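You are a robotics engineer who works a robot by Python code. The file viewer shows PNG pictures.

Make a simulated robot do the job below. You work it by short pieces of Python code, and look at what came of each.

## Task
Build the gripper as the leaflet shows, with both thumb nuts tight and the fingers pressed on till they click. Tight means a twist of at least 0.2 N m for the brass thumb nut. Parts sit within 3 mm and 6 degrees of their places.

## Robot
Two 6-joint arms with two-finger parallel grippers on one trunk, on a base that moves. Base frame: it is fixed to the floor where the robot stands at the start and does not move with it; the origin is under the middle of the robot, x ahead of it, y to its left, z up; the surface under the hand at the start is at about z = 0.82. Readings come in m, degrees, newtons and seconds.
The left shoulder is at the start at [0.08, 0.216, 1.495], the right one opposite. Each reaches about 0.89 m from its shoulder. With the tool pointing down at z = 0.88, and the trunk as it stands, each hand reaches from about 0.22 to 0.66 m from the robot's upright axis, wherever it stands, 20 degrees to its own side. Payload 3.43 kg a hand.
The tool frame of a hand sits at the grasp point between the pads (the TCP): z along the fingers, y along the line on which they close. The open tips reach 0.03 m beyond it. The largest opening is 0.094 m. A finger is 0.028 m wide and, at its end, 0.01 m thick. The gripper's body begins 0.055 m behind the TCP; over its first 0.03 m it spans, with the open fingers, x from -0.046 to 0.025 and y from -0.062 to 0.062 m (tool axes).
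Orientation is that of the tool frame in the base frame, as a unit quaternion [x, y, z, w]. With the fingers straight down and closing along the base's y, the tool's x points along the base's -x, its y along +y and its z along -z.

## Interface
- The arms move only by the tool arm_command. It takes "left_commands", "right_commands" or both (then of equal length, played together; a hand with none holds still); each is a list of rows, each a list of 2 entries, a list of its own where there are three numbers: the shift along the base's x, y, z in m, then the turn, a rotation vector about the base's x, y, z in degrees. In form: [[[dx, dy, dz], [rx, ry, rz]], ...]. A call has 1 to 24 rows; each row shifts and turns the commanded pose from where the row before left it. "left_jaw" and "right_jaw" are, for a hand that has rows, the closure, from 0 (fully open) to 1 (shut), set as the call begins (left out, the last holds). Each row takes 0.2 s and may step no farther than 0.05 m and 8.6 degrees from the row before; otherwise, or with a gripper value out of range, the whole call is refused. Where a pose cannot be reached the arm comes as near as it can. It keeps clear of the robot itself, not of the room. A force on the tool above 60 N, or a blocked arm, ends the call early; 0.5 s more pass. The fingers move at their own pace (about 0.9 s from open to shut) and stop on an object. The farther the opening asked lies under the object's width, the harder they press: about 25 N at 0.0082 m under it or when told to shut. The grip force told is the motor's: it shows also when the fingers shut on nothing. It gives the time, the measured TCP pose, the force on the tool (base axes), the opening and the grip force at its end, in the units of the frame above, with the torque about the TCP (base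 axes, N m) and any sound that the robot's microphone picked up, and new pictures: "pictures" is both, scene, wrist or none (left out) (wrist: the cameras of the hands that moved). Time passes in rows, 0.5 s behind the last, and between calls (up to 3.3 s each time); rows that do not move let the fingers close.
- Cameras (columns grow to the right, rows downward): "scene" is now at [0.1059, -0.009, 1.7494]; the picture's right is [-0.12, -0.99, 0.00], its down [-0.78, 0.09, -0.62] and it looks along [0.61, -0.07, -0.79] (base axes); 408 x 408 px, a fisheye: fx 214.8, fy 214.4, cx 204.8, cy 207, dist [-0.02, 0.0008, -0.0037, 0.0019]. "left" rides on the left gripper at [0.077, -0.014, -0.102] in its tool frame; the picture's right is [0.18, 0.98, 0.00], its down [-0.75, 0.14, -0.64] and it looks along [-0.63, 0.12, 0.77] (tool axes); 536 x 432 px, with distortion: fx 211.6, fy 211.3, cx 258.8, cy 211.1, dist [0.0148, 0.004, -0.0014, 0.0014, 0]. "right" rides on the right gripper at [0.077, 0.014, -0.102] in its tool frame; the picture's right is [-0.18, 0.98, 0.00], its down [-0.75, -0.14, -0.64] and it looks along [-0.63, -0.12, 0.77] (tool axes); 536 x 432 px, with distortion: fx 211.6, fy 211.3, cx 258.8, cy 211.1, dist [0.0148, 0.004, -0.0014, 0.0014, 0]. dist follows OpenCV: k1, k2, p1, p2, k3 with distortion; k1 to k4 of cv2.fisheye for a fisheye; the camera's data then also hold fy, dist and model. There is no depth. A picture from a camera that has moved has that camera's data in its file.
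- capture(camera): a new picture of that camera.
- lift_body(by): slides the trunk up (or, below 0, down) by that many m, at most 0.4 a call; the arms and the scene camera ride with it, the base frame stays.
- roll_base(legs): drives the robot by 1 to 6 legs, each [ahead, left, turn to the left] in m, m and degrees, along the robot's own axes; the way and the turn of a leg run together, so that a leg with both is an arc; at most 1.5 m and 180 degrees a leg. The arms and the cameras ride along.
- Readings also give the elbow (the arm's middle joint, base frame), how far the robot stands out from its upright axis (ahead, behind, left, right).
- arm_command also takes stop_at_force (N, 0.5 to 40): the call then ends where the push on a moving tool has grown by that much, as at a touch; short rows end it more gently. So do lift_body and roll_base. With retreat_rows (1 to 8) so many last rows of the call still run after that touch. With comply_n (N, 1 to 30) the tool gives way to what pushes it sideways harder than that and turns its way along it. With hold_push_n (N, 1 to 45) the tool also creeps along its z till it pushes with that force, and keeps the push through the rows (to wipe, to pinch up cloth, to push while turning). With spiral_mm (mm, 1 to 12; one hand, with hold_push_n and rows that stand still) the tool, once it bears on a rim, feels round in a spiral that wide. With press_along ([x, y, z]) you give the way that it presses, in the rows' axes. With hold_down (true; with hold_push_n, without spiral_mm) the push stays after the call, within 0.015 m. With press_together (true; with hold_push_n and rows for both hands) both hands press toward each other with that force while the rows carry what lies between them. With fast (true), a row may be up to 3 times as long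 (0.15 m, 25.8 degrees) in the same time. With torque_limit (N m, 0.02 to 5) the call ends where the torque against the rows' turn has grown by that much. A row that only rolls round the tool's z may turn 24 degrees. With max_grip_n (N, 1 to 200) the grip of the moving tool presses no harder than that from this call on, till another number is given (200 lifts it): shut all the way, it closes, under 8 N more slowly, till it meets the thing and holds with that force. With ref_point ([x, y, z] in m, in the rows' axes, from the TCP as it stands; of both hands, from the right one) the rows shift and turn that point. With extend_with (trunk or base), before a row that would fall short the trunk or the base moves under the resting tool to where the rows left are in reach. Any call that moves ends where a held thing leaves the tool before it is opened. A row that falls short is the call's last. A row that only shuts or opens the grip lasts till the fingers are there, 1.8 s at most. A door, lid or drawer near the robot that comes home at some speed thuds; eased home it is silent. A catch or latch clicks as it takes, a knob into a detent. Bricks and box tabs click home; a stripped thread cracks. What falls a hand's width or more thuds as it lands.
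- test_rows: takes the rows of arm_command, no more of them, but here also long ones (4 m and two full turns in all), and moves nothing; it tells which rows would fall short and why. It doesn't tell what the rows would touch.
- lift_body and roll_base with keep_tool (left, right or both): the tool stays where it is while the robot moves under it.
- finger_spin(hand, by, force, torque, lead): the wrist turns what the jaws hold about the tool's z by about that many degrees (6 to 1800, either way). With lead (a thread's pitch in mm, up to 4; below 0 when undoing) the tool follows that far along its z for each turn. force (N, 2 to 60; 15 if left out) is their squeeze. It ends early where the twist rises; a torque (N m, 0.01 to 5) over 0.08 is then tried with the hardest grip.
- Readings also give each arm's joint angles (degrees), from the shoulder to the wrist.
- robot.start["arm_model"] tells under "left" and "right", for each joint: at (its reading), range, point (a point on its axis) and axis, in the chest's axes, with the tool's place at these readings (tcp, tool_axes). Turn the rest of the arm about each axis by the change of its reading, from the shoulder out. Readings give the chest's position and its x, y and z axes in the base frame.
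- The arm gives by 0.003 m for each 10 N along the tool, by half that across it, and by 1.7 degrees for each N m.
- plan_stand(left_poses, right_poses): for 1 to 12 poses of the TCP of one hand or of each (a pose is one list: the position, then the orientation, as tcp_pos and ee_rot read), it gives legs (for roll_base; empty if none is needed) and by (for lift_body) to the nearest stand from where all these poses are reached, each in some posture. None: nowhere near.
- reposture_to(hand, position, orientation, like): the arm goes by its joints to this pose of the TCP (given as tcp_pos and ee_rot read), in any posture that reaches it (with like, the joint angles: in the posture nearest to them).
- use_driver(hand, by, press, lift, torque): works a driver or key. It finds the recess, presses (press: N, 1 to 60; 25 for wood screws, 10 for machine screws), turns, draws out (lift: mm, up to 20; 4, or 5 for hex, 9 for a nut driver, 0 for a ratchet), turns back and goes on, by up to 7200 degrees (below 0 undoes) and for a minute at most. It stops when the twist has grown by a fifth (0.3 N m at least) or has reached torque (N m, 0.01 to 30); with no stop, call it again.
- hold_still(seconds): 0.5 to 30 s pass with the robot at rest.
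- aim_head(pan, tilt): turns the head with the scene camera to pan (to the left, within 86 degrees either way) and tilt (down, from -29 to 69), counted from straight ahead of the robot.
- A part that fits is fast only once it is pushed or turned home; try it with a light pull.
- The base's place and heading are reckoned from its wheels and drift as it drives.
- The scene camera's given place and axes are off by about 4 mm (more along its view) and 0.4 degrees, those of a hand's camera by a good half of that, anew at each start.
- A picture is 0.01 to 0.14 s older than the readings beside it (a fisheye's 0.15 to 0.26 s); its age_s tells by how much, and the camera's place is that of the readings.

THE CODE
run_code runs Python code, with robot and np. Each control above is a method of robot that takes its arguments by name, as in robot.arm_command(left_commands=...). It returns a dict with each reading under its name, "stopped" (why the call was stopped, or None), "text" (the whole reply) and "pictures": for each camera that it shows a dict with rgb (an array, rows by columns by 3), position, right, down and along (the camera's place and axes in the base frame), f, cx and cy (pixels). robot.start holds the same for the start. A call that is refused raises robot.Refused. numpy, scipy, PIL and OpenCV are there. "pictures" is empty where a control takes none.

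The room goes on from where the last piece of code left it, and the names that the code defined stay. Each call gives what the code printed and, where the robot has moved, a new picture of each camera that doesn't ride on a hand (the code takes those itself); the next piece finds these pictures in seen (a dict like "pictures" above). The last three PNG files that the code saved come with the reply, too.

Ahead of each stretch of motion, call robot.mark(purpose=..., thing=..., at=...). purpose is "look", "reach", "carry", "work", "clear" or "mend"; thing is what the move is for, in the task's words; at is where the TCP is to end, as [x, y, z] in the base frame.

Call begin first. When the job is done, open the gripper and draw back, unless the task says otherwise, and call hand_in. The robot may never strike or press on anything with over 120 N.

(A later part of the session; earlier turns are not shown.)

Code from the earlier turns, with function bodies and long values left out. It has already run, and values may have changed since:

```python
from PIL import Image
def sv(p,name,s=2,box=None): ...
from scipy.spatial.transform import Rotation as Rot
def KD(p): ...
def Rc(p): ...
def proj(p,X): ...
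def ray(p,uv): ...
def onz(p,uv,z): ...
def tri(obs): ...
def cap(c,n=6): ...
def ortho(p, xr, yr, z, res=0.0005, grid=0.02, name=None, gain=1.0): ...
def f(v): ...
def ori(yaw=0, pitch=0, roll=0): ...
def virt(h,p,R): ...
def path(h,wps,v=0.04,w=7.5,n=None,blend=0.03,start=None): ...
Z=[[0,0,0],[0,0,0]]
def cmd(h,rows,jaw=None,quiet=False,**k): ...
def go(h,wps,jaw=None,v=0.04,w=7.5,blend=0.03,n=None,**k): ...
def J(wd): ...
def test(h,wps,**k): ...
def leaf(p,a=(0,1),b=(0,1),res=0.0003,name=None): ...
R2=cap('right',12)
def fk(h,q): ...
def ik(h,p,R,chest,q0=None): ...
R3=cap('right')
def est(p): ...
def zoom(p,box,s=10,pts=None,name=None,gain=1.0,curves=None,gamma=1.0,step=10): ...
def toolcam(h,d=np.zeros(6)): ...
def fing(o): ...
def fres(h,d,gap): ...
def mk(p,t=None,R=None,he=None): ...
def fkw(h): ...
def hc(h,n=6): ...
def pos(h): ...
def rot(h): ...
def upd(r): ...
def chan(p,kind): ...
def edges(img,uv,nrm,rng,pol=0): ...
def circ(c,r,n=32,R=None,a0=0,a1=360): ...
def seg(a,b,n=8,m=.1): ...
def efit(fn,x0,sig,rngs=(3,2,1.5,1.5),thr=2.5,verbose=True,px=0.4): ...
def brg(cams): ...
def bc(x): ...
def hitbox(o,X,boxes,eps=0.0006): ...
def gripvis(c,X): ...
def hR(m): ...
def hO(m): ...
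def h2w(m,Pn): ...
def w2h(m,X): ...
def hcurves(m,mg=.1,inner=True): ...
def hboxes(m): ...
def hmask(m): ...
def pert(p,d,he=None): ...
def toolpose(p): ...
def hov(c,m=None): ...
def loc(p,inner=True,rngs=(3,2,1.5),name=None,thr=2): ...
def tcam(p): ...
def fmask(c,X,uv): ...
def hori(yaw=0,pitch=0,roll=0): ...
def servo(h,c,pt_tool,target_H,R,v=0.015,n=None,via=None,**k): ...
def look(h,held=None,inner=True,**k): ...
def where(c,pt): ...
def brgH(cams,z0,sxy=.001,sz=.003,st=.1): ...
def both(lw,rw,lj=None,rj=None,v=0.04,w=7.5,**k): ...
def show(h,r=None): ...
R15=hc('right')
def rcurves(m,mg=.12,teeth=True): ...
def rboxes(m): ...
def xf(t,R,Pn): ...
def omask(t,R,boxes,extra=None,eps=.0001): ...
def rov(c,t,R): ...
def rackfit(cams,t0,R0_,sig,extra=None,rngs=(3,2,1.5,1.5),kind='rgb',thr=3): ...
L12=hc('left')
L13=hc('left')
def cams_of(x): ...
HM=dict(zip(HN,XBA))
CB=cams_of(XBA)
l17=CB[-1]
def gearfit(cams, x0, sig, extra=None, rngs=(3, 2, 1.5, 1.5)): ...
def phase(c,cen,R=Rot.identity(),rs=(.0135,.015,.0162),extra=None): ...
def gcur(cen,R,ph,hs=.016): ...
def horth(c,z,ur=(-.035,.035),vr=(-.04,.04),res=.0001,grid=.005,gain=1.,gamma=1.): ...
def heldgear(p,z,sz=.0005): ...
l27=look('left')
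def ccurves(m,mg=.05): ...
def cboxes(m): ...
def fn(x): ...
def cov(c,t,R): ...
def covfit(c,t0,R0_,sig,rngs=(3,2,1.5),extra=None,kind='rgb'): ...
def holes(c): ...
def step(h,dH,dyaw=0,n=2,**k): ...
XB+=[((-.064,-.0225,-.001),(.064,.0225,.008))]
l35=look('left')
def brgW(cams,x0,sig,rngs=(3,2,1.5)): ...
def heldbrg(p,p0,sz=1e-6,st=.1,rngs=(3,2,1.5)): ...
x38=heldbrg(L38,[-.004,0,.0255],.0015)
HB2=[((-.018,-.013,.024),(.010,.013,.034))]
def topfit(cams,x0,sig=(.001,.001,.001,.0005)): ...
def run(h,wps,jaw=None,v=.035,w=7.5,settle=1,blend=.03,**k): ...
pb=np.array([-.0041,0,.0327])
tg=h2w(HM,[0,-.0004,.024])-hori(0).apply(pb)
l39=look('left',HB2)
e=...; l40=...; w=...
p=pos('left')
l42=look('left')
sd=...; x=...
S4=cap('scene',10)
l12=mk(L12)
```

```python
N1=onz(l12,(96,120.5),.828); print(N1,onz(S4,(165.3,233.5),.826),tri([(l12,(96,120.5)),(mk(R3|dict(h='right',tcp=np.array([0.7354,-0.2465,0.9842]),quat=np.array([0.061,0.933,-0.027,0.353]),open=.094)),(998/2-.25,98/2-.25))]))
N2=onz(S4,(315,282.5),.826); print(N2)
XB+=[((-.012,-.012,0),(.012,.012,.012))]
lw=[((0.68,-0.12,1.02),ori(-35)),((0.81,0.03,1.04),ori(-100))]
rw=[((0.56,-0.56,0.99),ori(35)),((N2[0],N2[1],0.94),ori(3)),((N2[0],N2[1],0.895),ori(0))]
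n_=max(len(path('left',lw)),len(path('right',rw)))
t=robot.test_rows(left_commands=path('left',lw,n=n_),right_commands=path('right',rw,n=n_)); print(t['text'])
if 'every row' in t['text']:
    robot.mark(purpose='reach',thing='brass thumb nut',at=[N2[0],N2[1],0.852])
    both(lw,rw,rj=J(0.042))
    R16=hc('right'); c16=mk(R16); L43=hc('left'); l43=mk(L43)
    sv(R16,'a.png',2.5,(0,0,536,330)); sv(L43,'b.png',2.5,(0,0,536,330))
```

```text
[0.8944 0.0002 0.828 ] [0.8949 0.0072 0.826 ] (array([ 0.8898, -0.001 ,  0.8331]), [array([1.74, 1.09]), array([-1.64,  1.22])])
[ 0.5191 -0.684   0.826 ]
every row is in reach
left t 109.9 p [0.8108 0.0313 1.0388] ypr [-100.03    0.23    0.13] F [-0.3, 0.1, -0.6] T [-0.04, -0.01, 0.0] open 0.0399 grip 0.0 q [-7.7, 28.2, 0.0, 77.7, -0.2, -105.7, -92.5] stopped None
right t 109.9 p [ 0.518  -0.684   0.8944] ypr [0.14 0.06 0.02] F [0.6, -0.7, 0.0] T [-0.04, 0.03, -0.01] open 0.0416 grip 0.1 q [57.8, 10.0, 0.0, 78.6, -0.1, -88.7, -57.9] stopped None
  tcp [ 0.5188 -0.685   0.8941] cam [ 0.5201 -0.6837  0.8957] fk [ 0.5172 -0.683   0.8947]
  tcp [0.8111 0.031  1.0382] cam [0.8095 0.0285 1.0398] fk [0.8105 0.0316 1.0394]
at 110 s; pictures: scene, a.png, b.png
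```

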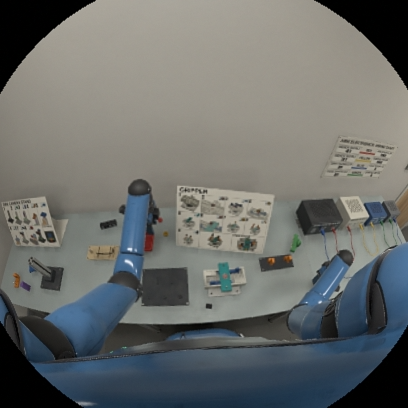

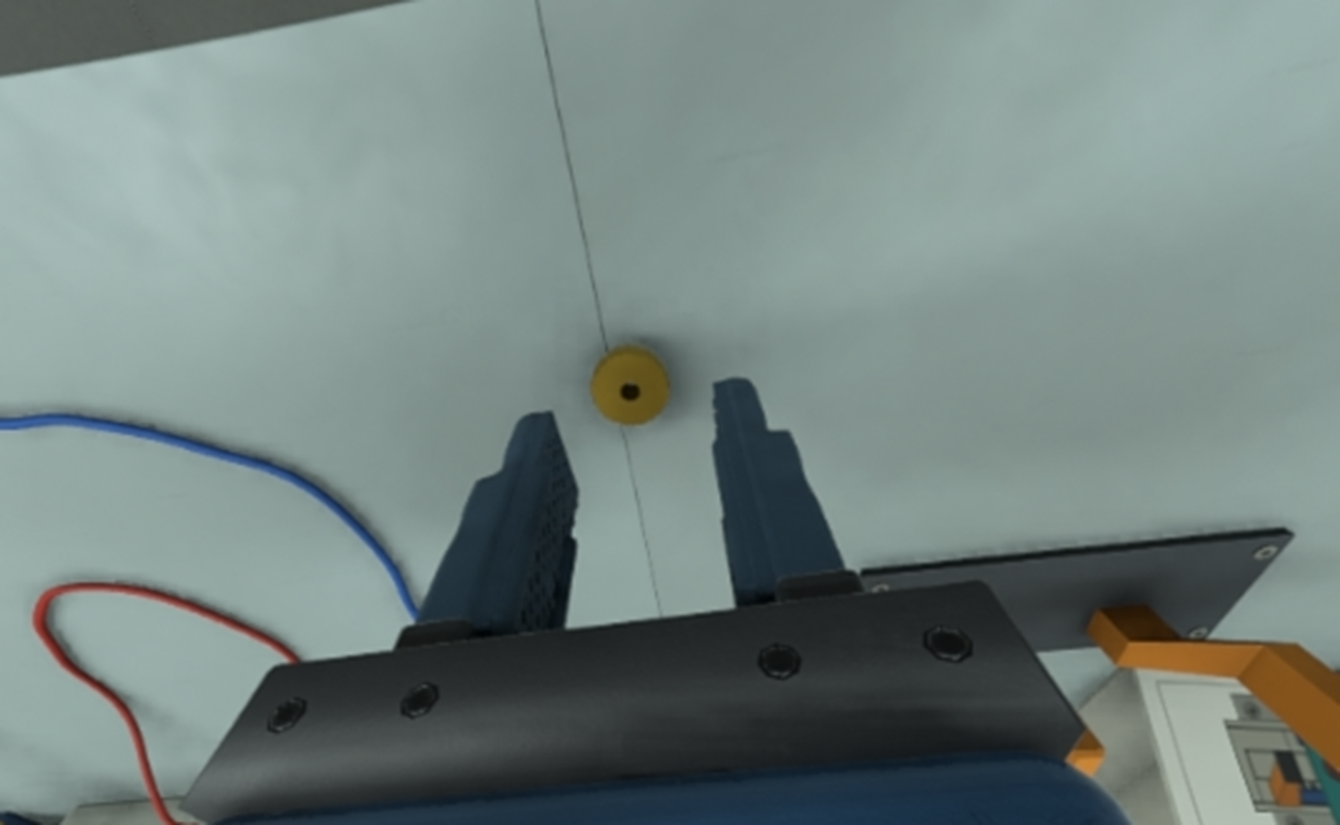

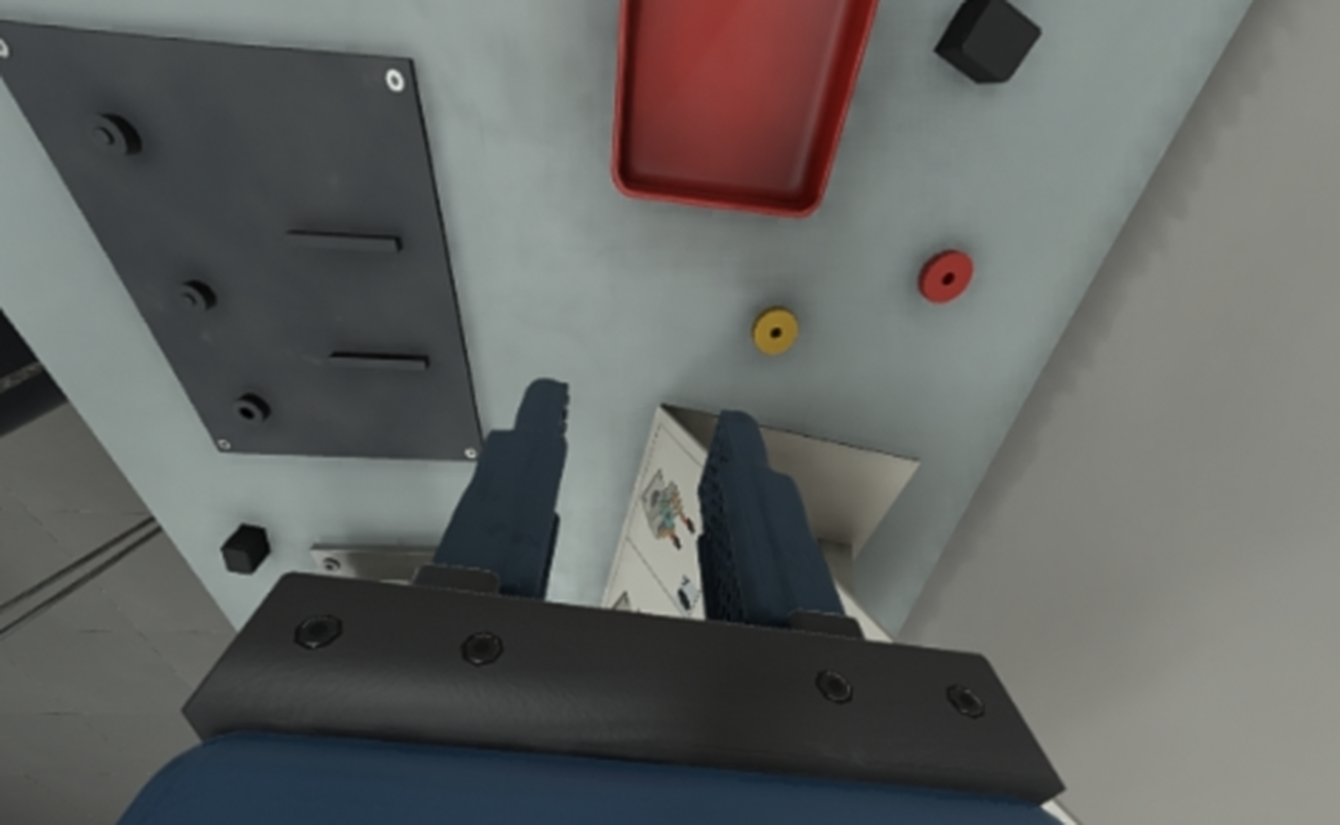

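```python
def nutpts(c,cen,r,T,rh,R=None):
    R=R or Rot.identity(); v=R.inv().apply(c['position']-cen); az=np.degrees(np.arctan2(v[1],v[0]))
    return np.r_[circ(cen,r,36,R,az+75,az+285),circ(cen-R.apply([0,0,T]),r,24,R,az-75,az+75),circ(cen,rh,16,R)]
N1,e_=tri([(l12,(96,120.5)),(l43,(776/2.5-.3,332/2.5-.3))]); print(N1,e_)
N2=onz(c16,(630/2.5-.3,391/2.5-.3),N1[2]); print(N2)
def fn(x):
    return [(c,'yellow',nutpts(c,x[3+3*k:6+3*k],*x[:3]),fmask) for k,c in ((0,l12),(0,l43),(1,c16))]
x,sd=efit(fn,np.r_[.013,.010,.003,N1,N2],np.r_[.001,.003,.001,[.002]*6],thr=3); print(x*1000,sd*1000)
NR,NT,NH=x[:3]; N1=x[3:6]; N2=x[6:9]
ims=[]
for c,N in ((c16,N2),(l12,N1),(l43,N1)):
    u,v=proj(c,N)[0]; ims.append(zoom(c,(int(u)-25,int(v)-25,int(u)+25,int(v)+25),10,gamma=.7,pts=proj(c,nutpts(c,N,NR,NT,NH)[:,:3])))
Image.fromarray(np.hstack(ims)).save('a.png')
```

```text
[ 0.8902 -0.0011  0.8324] [array([1.61, 0.61]), array([0.55, 0.45])]
[ 0.518  -0.6874  0.8324]
  fit n [76, 57, 76] med [0.16, 0.37, 0.14]
[  12.4558    7.9492    2.8517  890.1376   -1.8688  834.0064  519.0836 -687.7905  830.2724] [0.0661 0.2683 0.0675 0.1207 0.0694 0.1948 0.3675 0.1159 0.8022]
at 110 s; pictures: a.png
```

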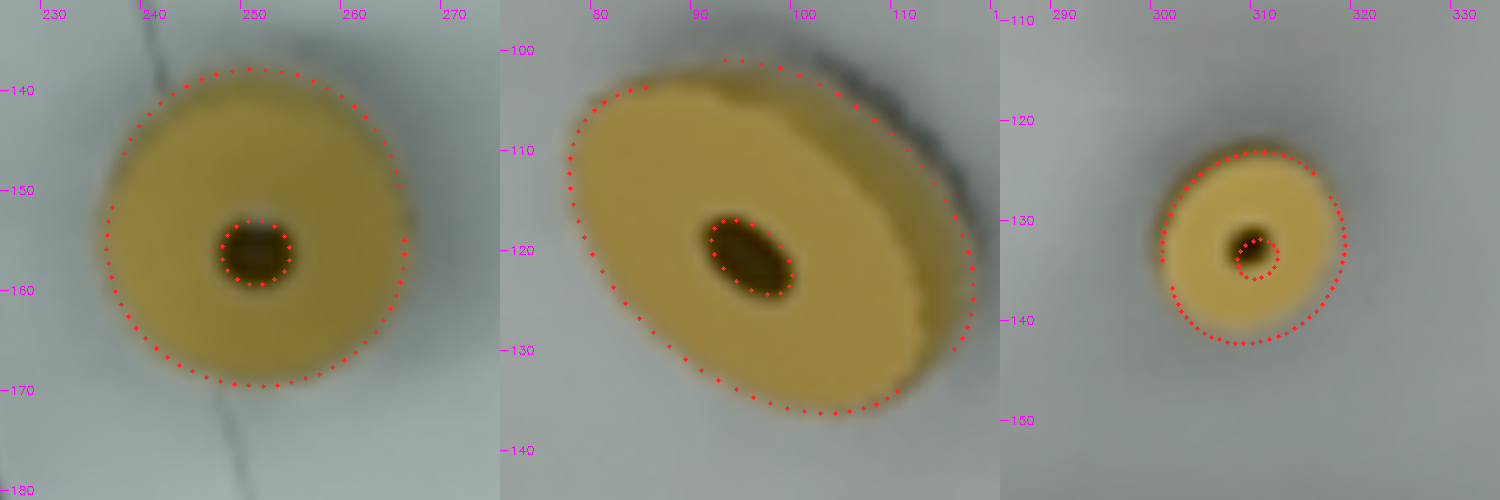

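```python
run('right',[((0.5195,-0.6878,0.875),ori(0)),((0.5195,-0.6878,0.8535),None)],v=0.015,blend=.008)
R17=hc('right'); c17=mk(R17)
def fn(x):
    return [(c,'yellow',nutpts(c,x[3:6]+k*x[6:9],*x[:3]),fmask) for k,c in ((0,c17),(1,c16))]
x,sd=efit(fn,np.r_[.0126,.008,.003,N2,0,0,0],np.r_[.001,.001,.001,[.003]*3,[.0005]*3],thr=3); print(x*1000,sd*1000)
def heldnut(p,p0,sz,r,rngs=(3,2,1.5),tilt=1e-6):
    c=tcam(p); RU=Rot.from_euler('y',180,degrees=True)
    x,sd=efit(lambda x:[(c,'yellow',nutpts(c,x[:3],r,x[3],x[4],Rot.from_rotvec([x[5],x[6],0])*RU),fmask)],[*p0,.008,.003,0,0],[.003,.003,sz,.001,.0005,tilt,tilt],thr=2,rngs=rngs); print('  nut in tool',np.round(x*1000,2),np.round(sd*1000,2)); return x
for r_ in (.0125,.013): heldnut(R17,c17['R'].inv().apply(x[3:6]-c17['t']),.005,r_)
```

```text
right t 111.2 p [ 0.521  -0.6874  0.8544] ypr [-0.33  0.04 -0.03] F [-0.2, -0.7, -0.3] T [0.02, 0.01, 0.0] open 0.0416 grip 0.1 q [57.7, 12.4, 0.0, 68.0, -0.1, -80.4, -57.3] stopped None
  tcp [ 0.5214 -0.6877  0.8545] cam [ 0.5235 -0.6891  0.8545] fk [ 0.5206 -0.6871  0.8544]
  fit n [76, 76] med [0.18, 0.15]
[  12.3415    7.022     2.7882  517.3342 -687.2592  834.4795   -0.0916   -0.058    -0.5038] [0.1805 0.3403 0.0718 1.0772 0.2465 1.8103 0.2459 0.0976 0.4477]
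  fit n [76] med [0.16]
  nut in tool [ 3.28  0.29 21.41  7.74  2.81 -0.    0.  ] [0.44 0.11 0.64 0.38 0.08 0.   0.  ]
  fit n [76] med [0.15]
  nut in tool [ 0.59 -0.29 25.97  7.87  2.91  0.    0.  ] [0.44 0.11 0.65 0.39 0.08 0.   0.  ]
at 111 s; pictures: scene
```

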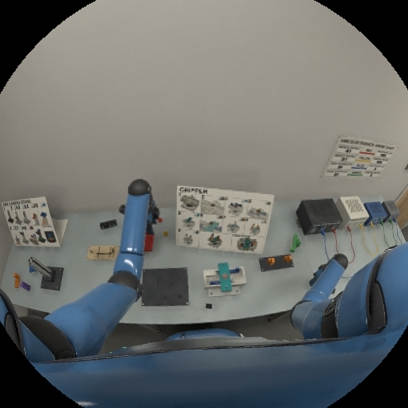

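```python
cmd('right',[[[-.003,0.0003,0.0003],[0,0,0]],Z])
R18=hc('right'); x18=heldnut(R18,[0.0003,0,.0217],.005,.0125)
cmd('right',[[rot('right').apply([np.clip(x18[0],-.0015,.0015)*.8,x18[1]*.8,0]).tolist(),[0,0,0]],Z,Z],jaw=1,max_grip_n=20)
R19=hc('right'); x19=heldnut(R19,[0.0003,0,.0217],.005,.0125)
Image.fromarray(np.hstack([zoom(p_,(215,140,300,215),8,gamma=.7) for p_ in (R18,R19)])).save('a.png')
```

```text
right t 111.6 p [ 0.5185 -0.6878  0.8541] ypr [-0.33  0.04 -0.02] F [0.1, -0.2, 0.4] T [0.01, -0.04, -0.02] open 0.0416 grip 0.1 q [58.1, 12.1, 0.0, 68.4, -0.1, -80.5, -57.7] stopped None
  tcp [ 0.5196 -0.6882  0.854 ] cam [ 0.5195 -0.6873  0.8533] fk [ 0.5174 -0.6874  0.8543]
  fit n [74] med [0.16]
  nut in tool [ 0.15 -0.26 21.01  7.83  2.8  -0.    0.  ] [0.46 0.11 0.66 0.38 0.08 0.   0.  ]
right t 113.2 p [ 0.5182 -0.6875  0.854 ] ypr [-0.33  0.15  0.06] F [0.3, 0.1, -0.3] T [0.01, -0.01, 0.0] open 0.0244 grip 19.2 q [58.1, 12.1, 0.0, 68.3, -0.1, -80.6, -57.7] stopped None
   extra {'left_mean force': [-0.03, 0.01, 0.21], 'right_mean force': [-0.45, 0.11, -0.11]}
  tcp [ 0.5195 -0.6884  0.8542] cam [ 0.5194 -0.6874  0.8535] fk [ 0.5169 -0.6866  0.8537]
  fit n [60] med [0.14]
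  nut in tool [-1.05 -0.39 22.45  8.57  2.85 -0.    0.  ] [0.64 0.16 0.93 0.45 0.08 0.   0.  ]
at 113 s; pictures: scene, a.png
```

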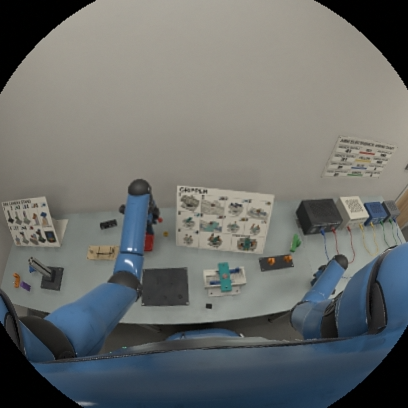

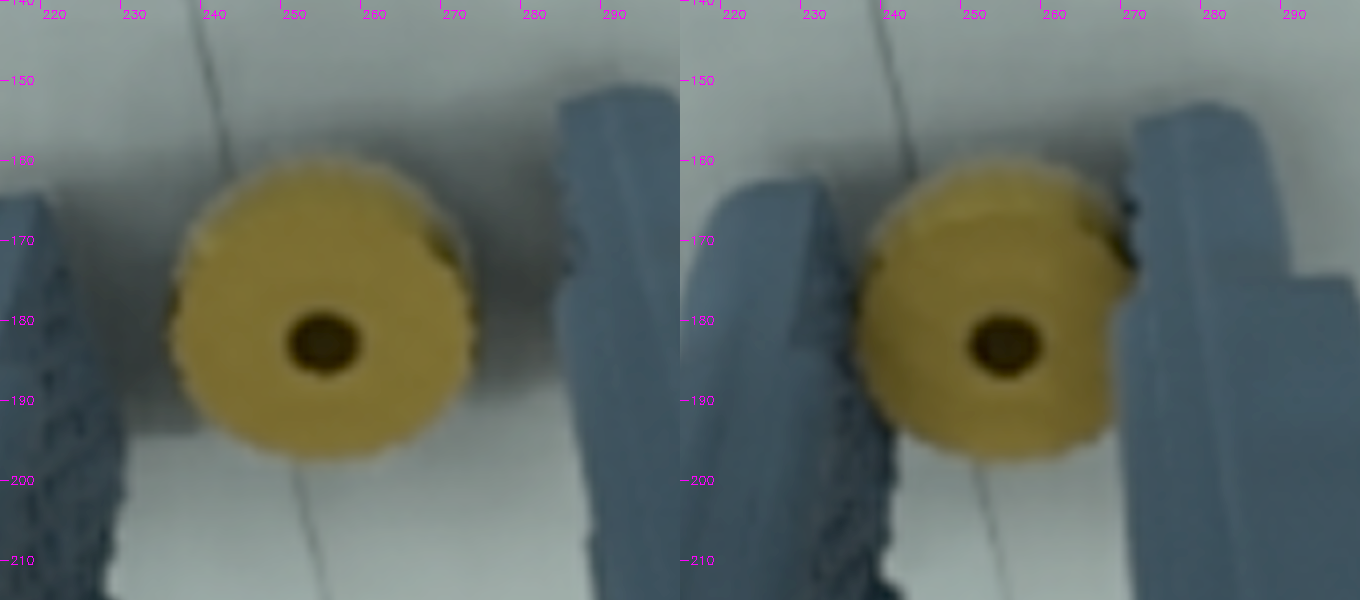

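```python
R3.update(h='right',tcp=np.array([0.7354,-0.2465,0.9842]),quat=np.array([0.061,0.933,-0.027,0.353]),open=.094)
c3=mk(R3); l13=mk(L13)
cams=[l12,l13,l43,c3]
def fn(x):
    return [(c,'yellow',nutpts(c,x[3:6]+x[6+3*k:9+3*k],*x[:3]),fmask) for k,c in enumerate(cams)]
x,sd=efit(fn,np.r_[.0127,.008,.003,N1+[.001,.0007,-.002],np.zeros(12)],np.r_[.001,.003,.001,[.004]*3,[.0007]*12],thr=3); print(x*1000,sd[:6]*1000)
ims=[]
for k,c in enumerate(cams):
    if k in (1,3):
        N=x[3:6]+x[6+3*k:9+3*k]; u,v=proj(c,N)[0]
        ims.append(zoom(c,(int(u)-27,int(v)-27,int(u)+27,int(v)+22),13,gamma=.7,curves=[proj(c,circ([N[0],N[1],z],x[0],41,None,0,369)[:,:3]) for z in (N[2],N[2]-.012)]))
Image.fromarray(np.hstack(ims)).save('a.png')
leaf(R2,(0.35,0.56),(0.03,0.32),res=0.00009,name='b.png')
```

```text
fit n [76, 76, 76, 76] med [0.1, 0.16, 0.29, 0.11]
[ 12.2444   8.854    2.8286 889.2474  -1.5312 833.8364   0.9785  -0.3467   0.4404   0.0118  -0.9139   0.7761  -0.1169   0.5705  -0.9049  -0.9313   0.679
  -0.2557] [0.0636 0.1344 0.0508 0.5607 0.4143 0.6657]
at 113 s; pictures: a.png, b.png
```

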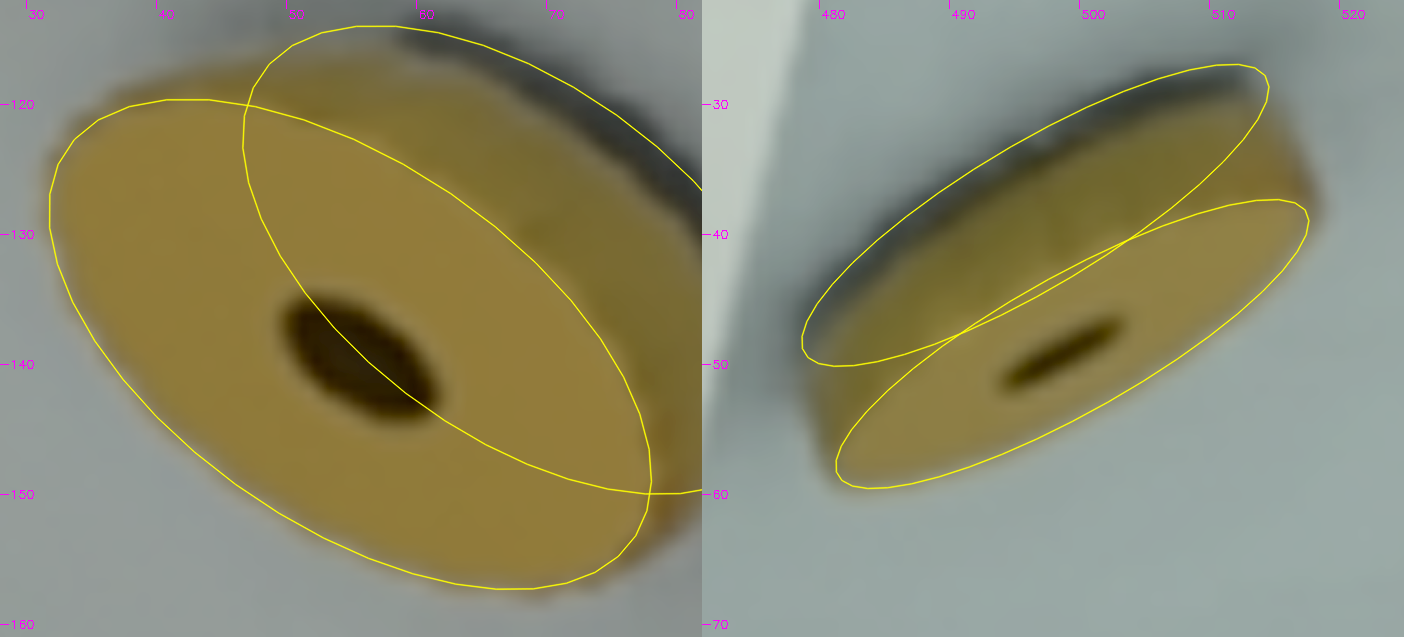

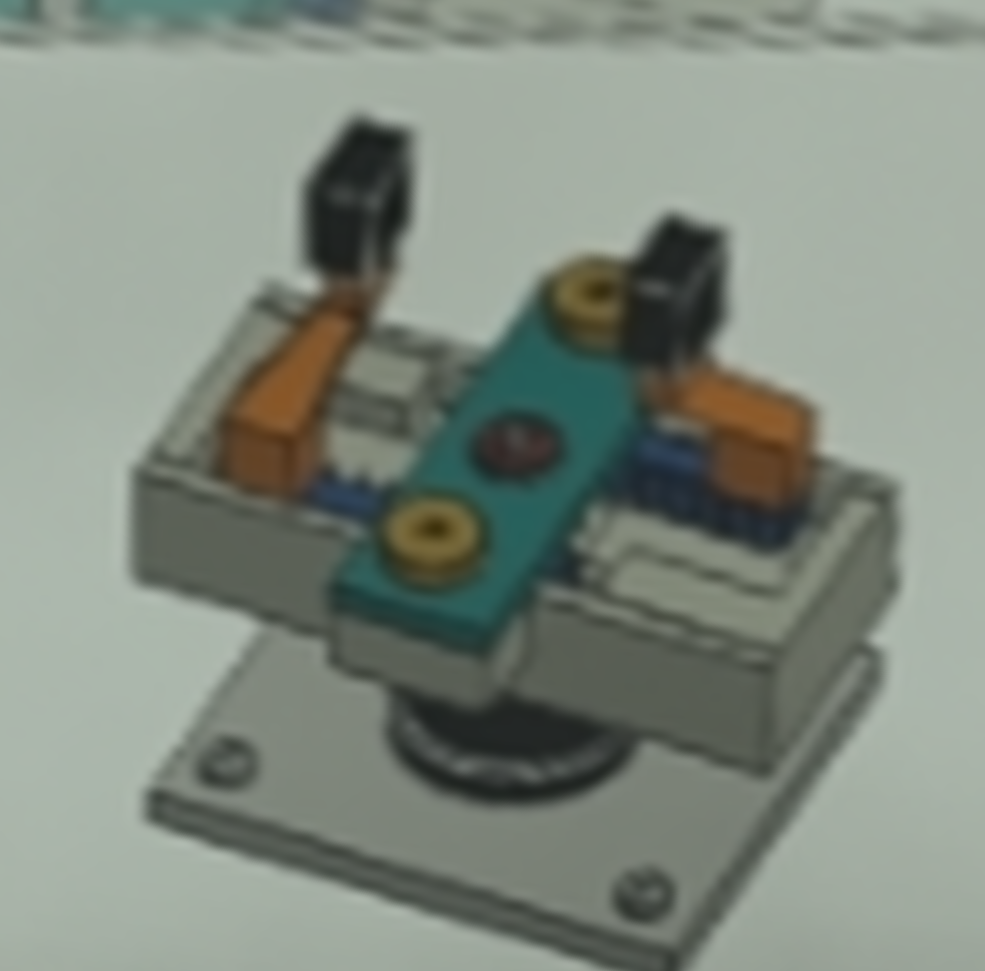

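```python
SN=topfit([l27,l35,l42,l17,CB[1],CB[2],CB[3]],[-.048,0,.02,.0025])
SF=topfit([CB[5],CB[6],CB[2],CB[3],l17],[.048,0,.02,.0025])
pn=np.array([.0006,0,.034])
robot.mark(purpose='carry',thing='brass thumb nut',at=h2w(HM,[-.048,0,.053]).tolist())
p=pos('right'); tg=h2w(HM,[-.048,0,.028])-hori(90).apply(pn)
run('right',[(p+[0,0.01,0.08],None),((0.545,-0.42,0.995),hori(70)),((tg[0],tg[1],0.995),hori(90)),(tg,None)],v=.04)
HN_=[((-.015,-.015,.019),(.015,.015,.035))]
c20=look('right',HN_); heldnut(c20,[.0006,0,.0202],1e-5,.0123); print(where(c20,pn))
zoom(c20,(140,60,340,230),5,gamma=.7,name='a.png',curves=hov(c20),step=20)
```

```text
fit n [24, 24, 24, 24, 24, 19, 23] med [0.18, 0.13, 0.15, 0.21, 0.15, 0.26, 0.24]
  top [-48.2146   0.1446  20.4146   1.9284] [0.0332 0.0369 0.0949 0.0236]
  fit n [24, 24, 16, 21, 0] med [0.29, 0.35, 0.42, 0.52, None]
  top [49.0094 -0.2478 19.2496  2.3182] [0.0814 0.0635 0.1554 0.0423]
right t 117.3 p [ 0.5571 -0.2457  0.9724] ypr [88.18 -0.26 -0.05] F [-0.4, 0.0, -0.6] T [0.0, -0.02, 0.01] open 0.0244 grip 19.2 q [-18.1, -12.4, 0.0, 117.1, 0.3, -104.5, -69.9] stopped None
  tcp [ 0.5572 -0.2467  0.9721] cam [ 0.5573 -0.2449  0.972 ] fk [ 0.557  -0.2448  0.9727]
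  fit n [112] med [0.1]
  loc d [ 0.18 -0.53 -0.08  1.7  -0.45 -0.18] sd [0.13 0.14 0.18] tcp in H [-49.26   0.1   63.34] ypr [90.06 -0.41 -0.11]
  fit n [65] med [0.17]
  nut in tool [ 0.49 -0.08 20.2   8.67  2.9  -0.    0.  ] [0.08 0.07 0.01 0.25 0.09 0.   0.  ]
[-49.19  -0.26  29.34]
at 117 s; pictures: scene, a.png
```

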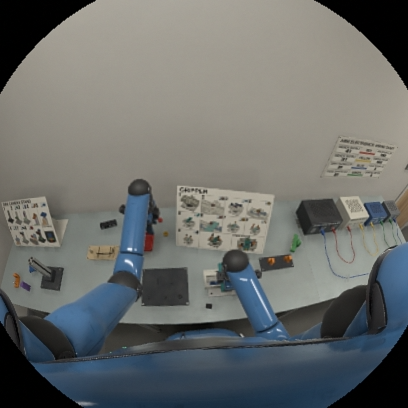

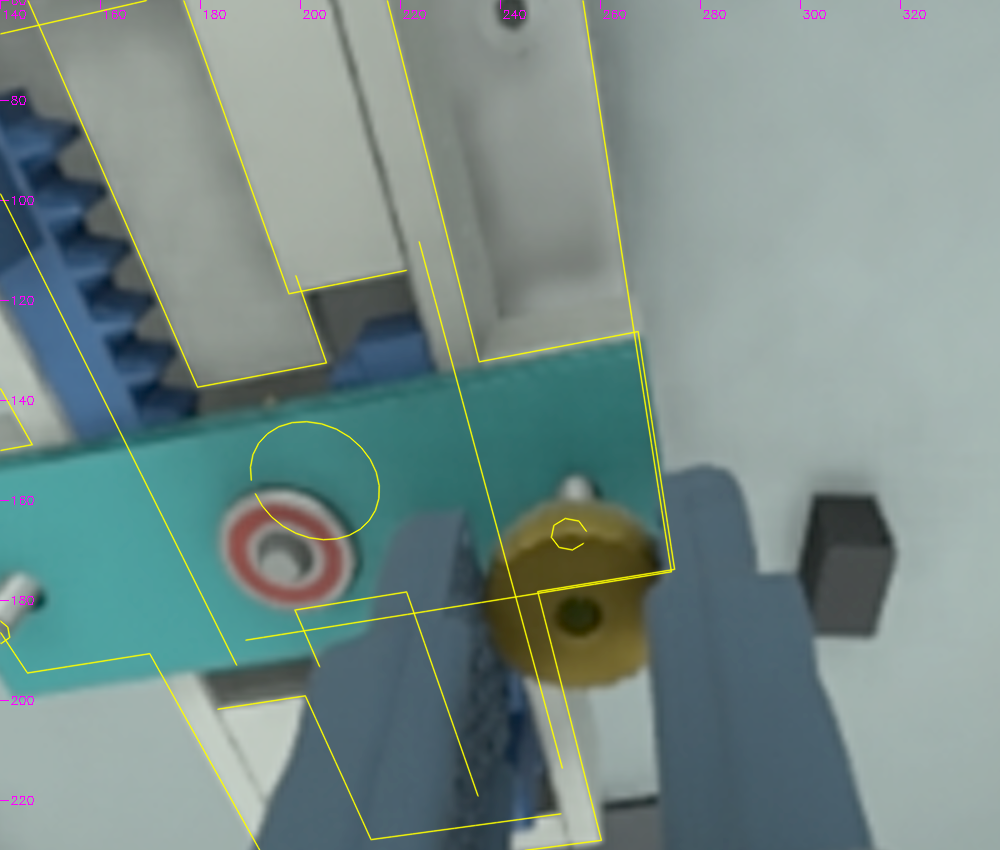

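```python
def approach(h,held,pt,goal,z1,z2,c,tol=.45,g1=.7):
    w=where(c,pt); e=np.array(goal)-w[:2]
    step(h,[*(e*g1),z1-w[2]],n=3); c=look(h,held); w=where(c,pt); print(w); e=np.array(goal)-w[:2]
    if np.linalg.norm(e)>tol:
        step(h,[*(e*.85),min(0,z2-w[2])],n=1); c=look(h,held); w=where(c,pt); print(w); e=np.array(goal)-w[:2]
    return c,e
c21,e=approach('right',HN_,pn,[-48.1,.1],23.3,21.8,c20)
if np.linalg.norm(e)<0.9:
    r=cmd('right',[[hR(HM).apply([*(e*.0006),-.001]).tolist(),[0,0,0]]]+[[[0,0,-0.001],[0,0,0]]]*11,stop_at_force=3.5)
    c22=look('right',HN_); print(where(c22,pn)); heldnut(c22,[.0006,0,.0202],1e-5,.0123)
    zoom(c22,(200,120,310,220),8,gamma=.6,name='a.png')
```

```text
right t 118.2 p [ 0.5592 -0.2458  0.966 ] ypr [88.17 -0.19 -0.01] F [0.5, 0.4, -0.8] T [0.0, 0.0, 0.04] open 0.0244 grip 19.6 q [-18.0, -12.3, 0.0, 115.7, 0.2, -103.3, -70.0] stopped None
  tcp [ 0.5596 -0.2469  0.9666] cam [ 0.5596 -0.2449  0.9657] fk [ 0.5587 -0.2448  0.9655]
  fit n [110] med [0.11]
  loc d [ 0.16 -0.28 -0.28  1.32 -0.78 -0.37] sd [0.12 0.13 0.17] tcp in H [-47.25   0.35  56.54] ypr [90.02 -0.31 -0.06]
[-47.22  -0.06  22.54]
right t 118.6 p [ 0.5581 -0.2461  0.9646] ypr [88.17 -0.23 -0.05] F [-0.3, -0.8, 0.2] T [0.02, 0.02, -0.01] open 0.0244 grip 19.5 q [-18.1, -12.5, 0.0, 115.8, 0.2, -103.2, -69.9] stopped None
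  tcp [ 0.559  -0.2474  0.9642] cam [ 0.5592 -0.2459  0.9652] fk [ 0.5572 -0.2448  0.9651]
  fit n [111] med [0.1]
  loc d [ 0.08  0.11  0.16  1.28 -0.87  0.59] sd [0.12 0.12 0.17] tcp in H [-48.36   0.33  56.05] ypr [90.06 -0.34 -0.12]
[-48.29  -0.07  22.05]
right t 121.5 p [ 0.5585 -0.2452  0.9557] ypr [88.16 -0.13  0.07] F [0.4, -0.3, 1.0] T [-0.04, 0.09, -0.02] open 0.0244 grip 19.0 q [-18.1, -12.5, 0.0, 114.1, 0.2, -101.6, -69.9] stopped stopped in row 12 (right hand): the force on the tool changed by as much as was asked; the commanded pose now lies on the row's line, as far along as the tool got
  tcp [ 0.5591 -0.2459  0.9557] cam [ 0.5598 -0.2454  0.9564] fk [ 0.5578 -0.2446  0.9557]
  fit n [111] med [0.12]
  loc d [-0.22 -0.41 -0.43  1.21 -1.04  0.41] sd [0.11 0.11 0.16] tcp in H [-48.17   0.43  46.46] ypr [90.03 -0.25  0.  ]
[-48.17  -0.02  12.46]
  fit n [65] med [0.17]
  nut in tool [ 0.66 -0.07 20.2   8.38  2.94 -0.    0.  ] [0.08 0.07 0.01 0.24 0.09 0.   0.  ]
at 121 s; pictures: scene, a.png
```

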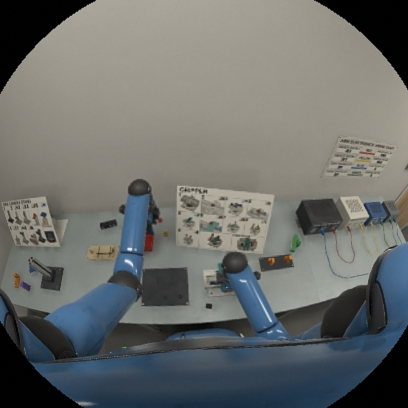

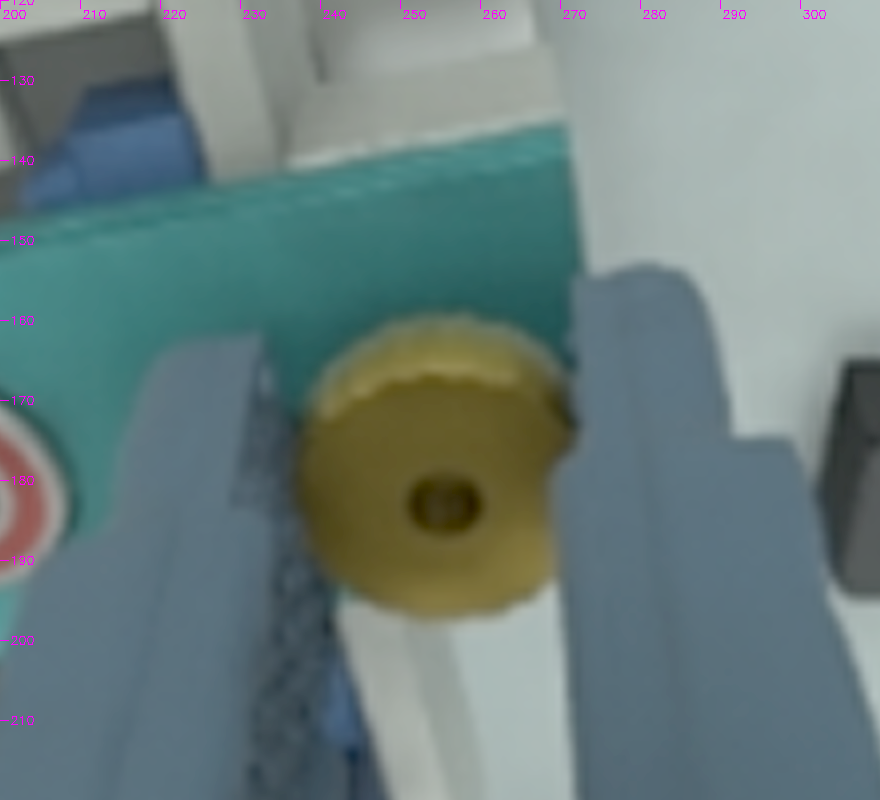

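```python
robot.mark(purpose='work',thing='brass thumb nut',at=h2w(HM,[-.048,0,.041]).tolist())
r=upd(robot.finger_spin(hand='right',by=720,force=15,torque=0.3,lead=1.0)); show('right',r)
c23=look('right',HN_)
def nutH(cams,u,z0,rngs=(3,2,1.5),sxy=.0003):
    x,sd=efit(lambda x:[(c,'yellow',nutpts(c,h2w(HM,x[:3]),.0123,.0086,.0029),fmask) for c in cams],[u,0,z0],[sxy,sxy,.004],thr=2,rngs=rngs); print('  nut top in H',np.round(x*1000,2),np.round(sd*1000,2)); return x
nutH([c22],-.048,.026); nutH([c23],-.048,.0245)
zoom(c23,(200,120,310,220),8,gamma=.6,name='a.png')
```

```text
right t 147.5 p [ 0.5584 -0.2462  0.9523] ypr [-91.88  -0.1    0.25] F [0.0, 0.0, -0.2] T [-0.01, -0.01, -0.01] open 0.0383 grip 0.1 q [-18.2, -12.7, 0.0, 113.7, -0.2, -100.8, 110.2] stopped None
   extra {'left_mean force': [-0.05, -0.12, -0.21], 'right_mean force': [-0.2, 0.09, 0.45], 'fingers rolled': 720.0, 'strokes': 5}
  tcp [ 0.5589 -0.2467  0.9521] cam [ 0.5598 -0.2459  0.9527] fk [ 0.5579 -0.2456  0.9524]
  fit n [107] med [0.16]
  loc d [-0.03 -1.07 -0.28  0.5   3.54 -0.78] sd [0.1  0.11 0.14] tcp in H [-47.92  -1.08  43.13] ypr [-90.08  -0.1    0.05]
  fit n [65] med [0.16]
  nut top in H [-48.05   0.11  25.94] [0.08 0.2  0.33]
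  fit n [68] med [0.26]
  nut top in H [-48.19  -0.18  24.17] [0.09 0.22 0.34]
at 148 s; pictures: scene, a.png
```

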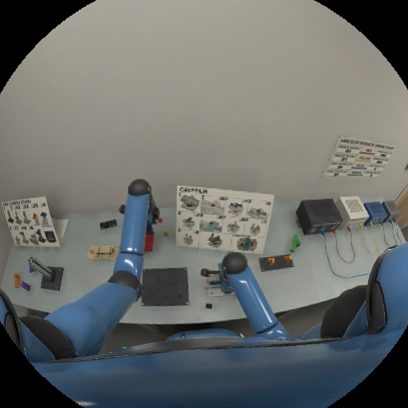

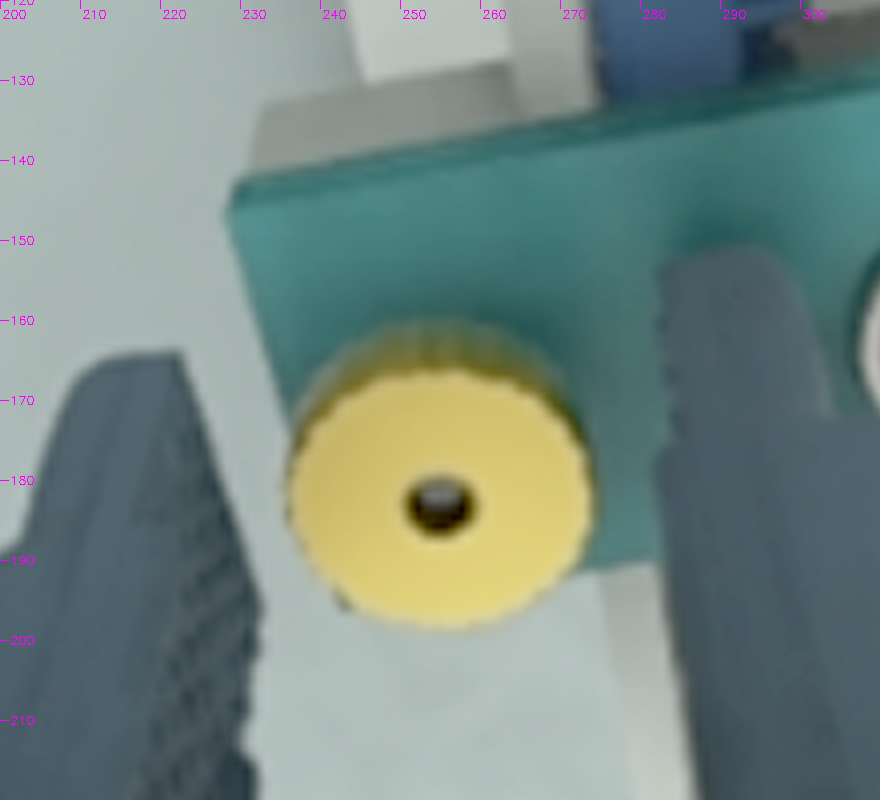

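```python
r=upd(robot.finger_spin(hand='right',by=1500,force=15,torque=0.3,lead=1.0)); show('right',r)
print([l for l in r['text'].split('\n') if not l.startswith(('left_','right_','chest','head','stands','robot x','trunk'))])
c24=look('right',HN_); nutH([c24],-.048,.0215)
zoom(c24,(200,120,310,220),8,gamma=.6,name='a.png')
```

```text
right t 192.8 p [ 0.5587 -0.2451  0.9501] ypr [26.4  -0.19 -0.14] F [0.5, 0.1, -0.9] T [-0.02, 0.03, -0.05] open 0.0387 grip 0.0 q [-18.3, -12.7, 0.0, 113.3, -0.1, -100.4, -8.1] stopped the twist at the wrist rose to the torque asked for
   extra {'left_mean force': [-0.14, -0.02, -0.17], 'right_mean force': [-0.28, 0.24, 0.4], 'fingers rolled': 775.0, 'strokes': 8}
['clock: 192.8', 'fingers rolled: 775.0', 'strokes: 8', 'stopped: the twist at the wrist rose to the torque asked for']
  tcp [ 0.5595 -0.2454  0.9501] cam [ 0.5595 -0.2456  0.9505] fk [ 0.5579 -0.2448  0.9502]
  fit n [77] med [0.08]
  loc d [ 0.28 -0.79 -0.52  1.04 -1.91 -0.31] sd [0.2  0.21 0.23] tcp in H [-47.6    0.02  40.74] ypr [28.28 -0.35 -0.13]
  fit n [73] med [0.22]
  nut top in H [-48.38  -0.17  22.83] [0.2  0.08 0.31]
at 193 s; pictures: scene, a.png
```

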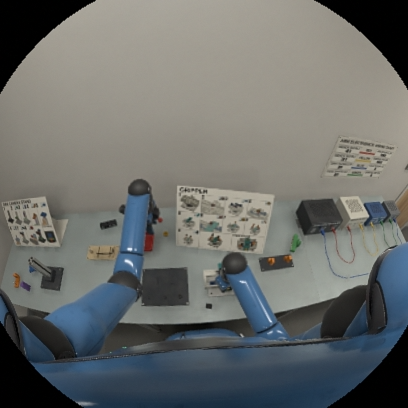

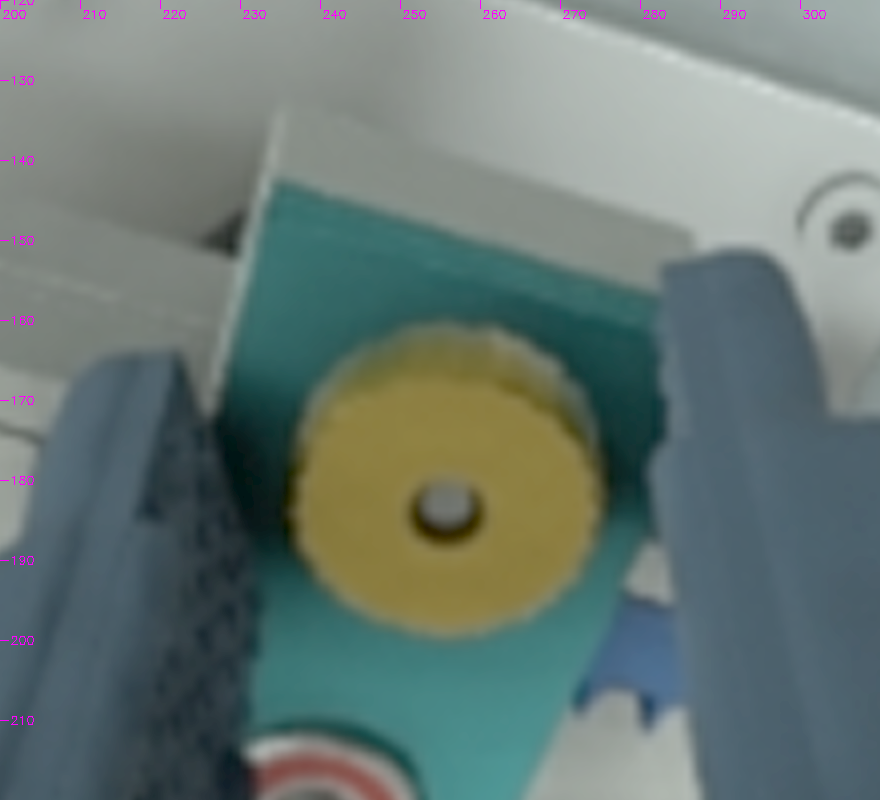

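```python
c15=mk(R15)
print('leaflet foot',onz(l43,[(661/2.5,404/2.5),(920/2.5,460/2.5)],.82))
print('wall foot',onz(l43,[(1255/2.5,0),(900/2.5,638/2.5)],.82))
print('tray',onz(l43,[(613/2.5,190/2.5),(820/2.5,215/2.5),(880/2.5,0)],.845))
print('red nut',onz(l43,(948/2.5,278/2.5),.834))
a=zoom(CB[0],(75,135,195,205),11,gamma=.8); Image.fromarray(a).save('a.png')
zoom(c15,(120,20,230,115),10,gamma=.8,name='b.png')
S5=cap('scene',10)
# the hand's own outline, seen from the head
def hb(c,t,R):
    C=[]
    for z in (-.055,-.085,-.13):
        C.append(proj(c,t+R.apply([[-.046,-.062,z],[.025,-.062,z],[.025,.062,z],[-.046,.062,z],[-.046,-.062,z]])))
    return C
Image.fromarray(np.hstack([zoom(S5,(110,170,180,240),10,gamma=.7,curves=hb(S5,pos('left'),rot('left'))),zoom(S4,(260,215,330,285),10,gamma=.7,curves=hb(S4,c15['t'],c15['R']))])).save('c.png')
```

```text
leaflet foot [[ 0.8248 -0.0529  0.82  ]
 [ 1.0111 -0.0959  0.82  ]]
wall foot [[ 1.0702  0.1316  0.82  ]
 [ 1.0605 -0.2968  0.82  ]]
tray [[0.7979 0.0697 0.845 ]
 [0.8984 0.06   0.845 ]
 [0.9051 0.1325 0.845 ]]
red nut [0.9774 0.0287 0.834 ]
at 193 s; pictures: a.png, b.png, c.png
```

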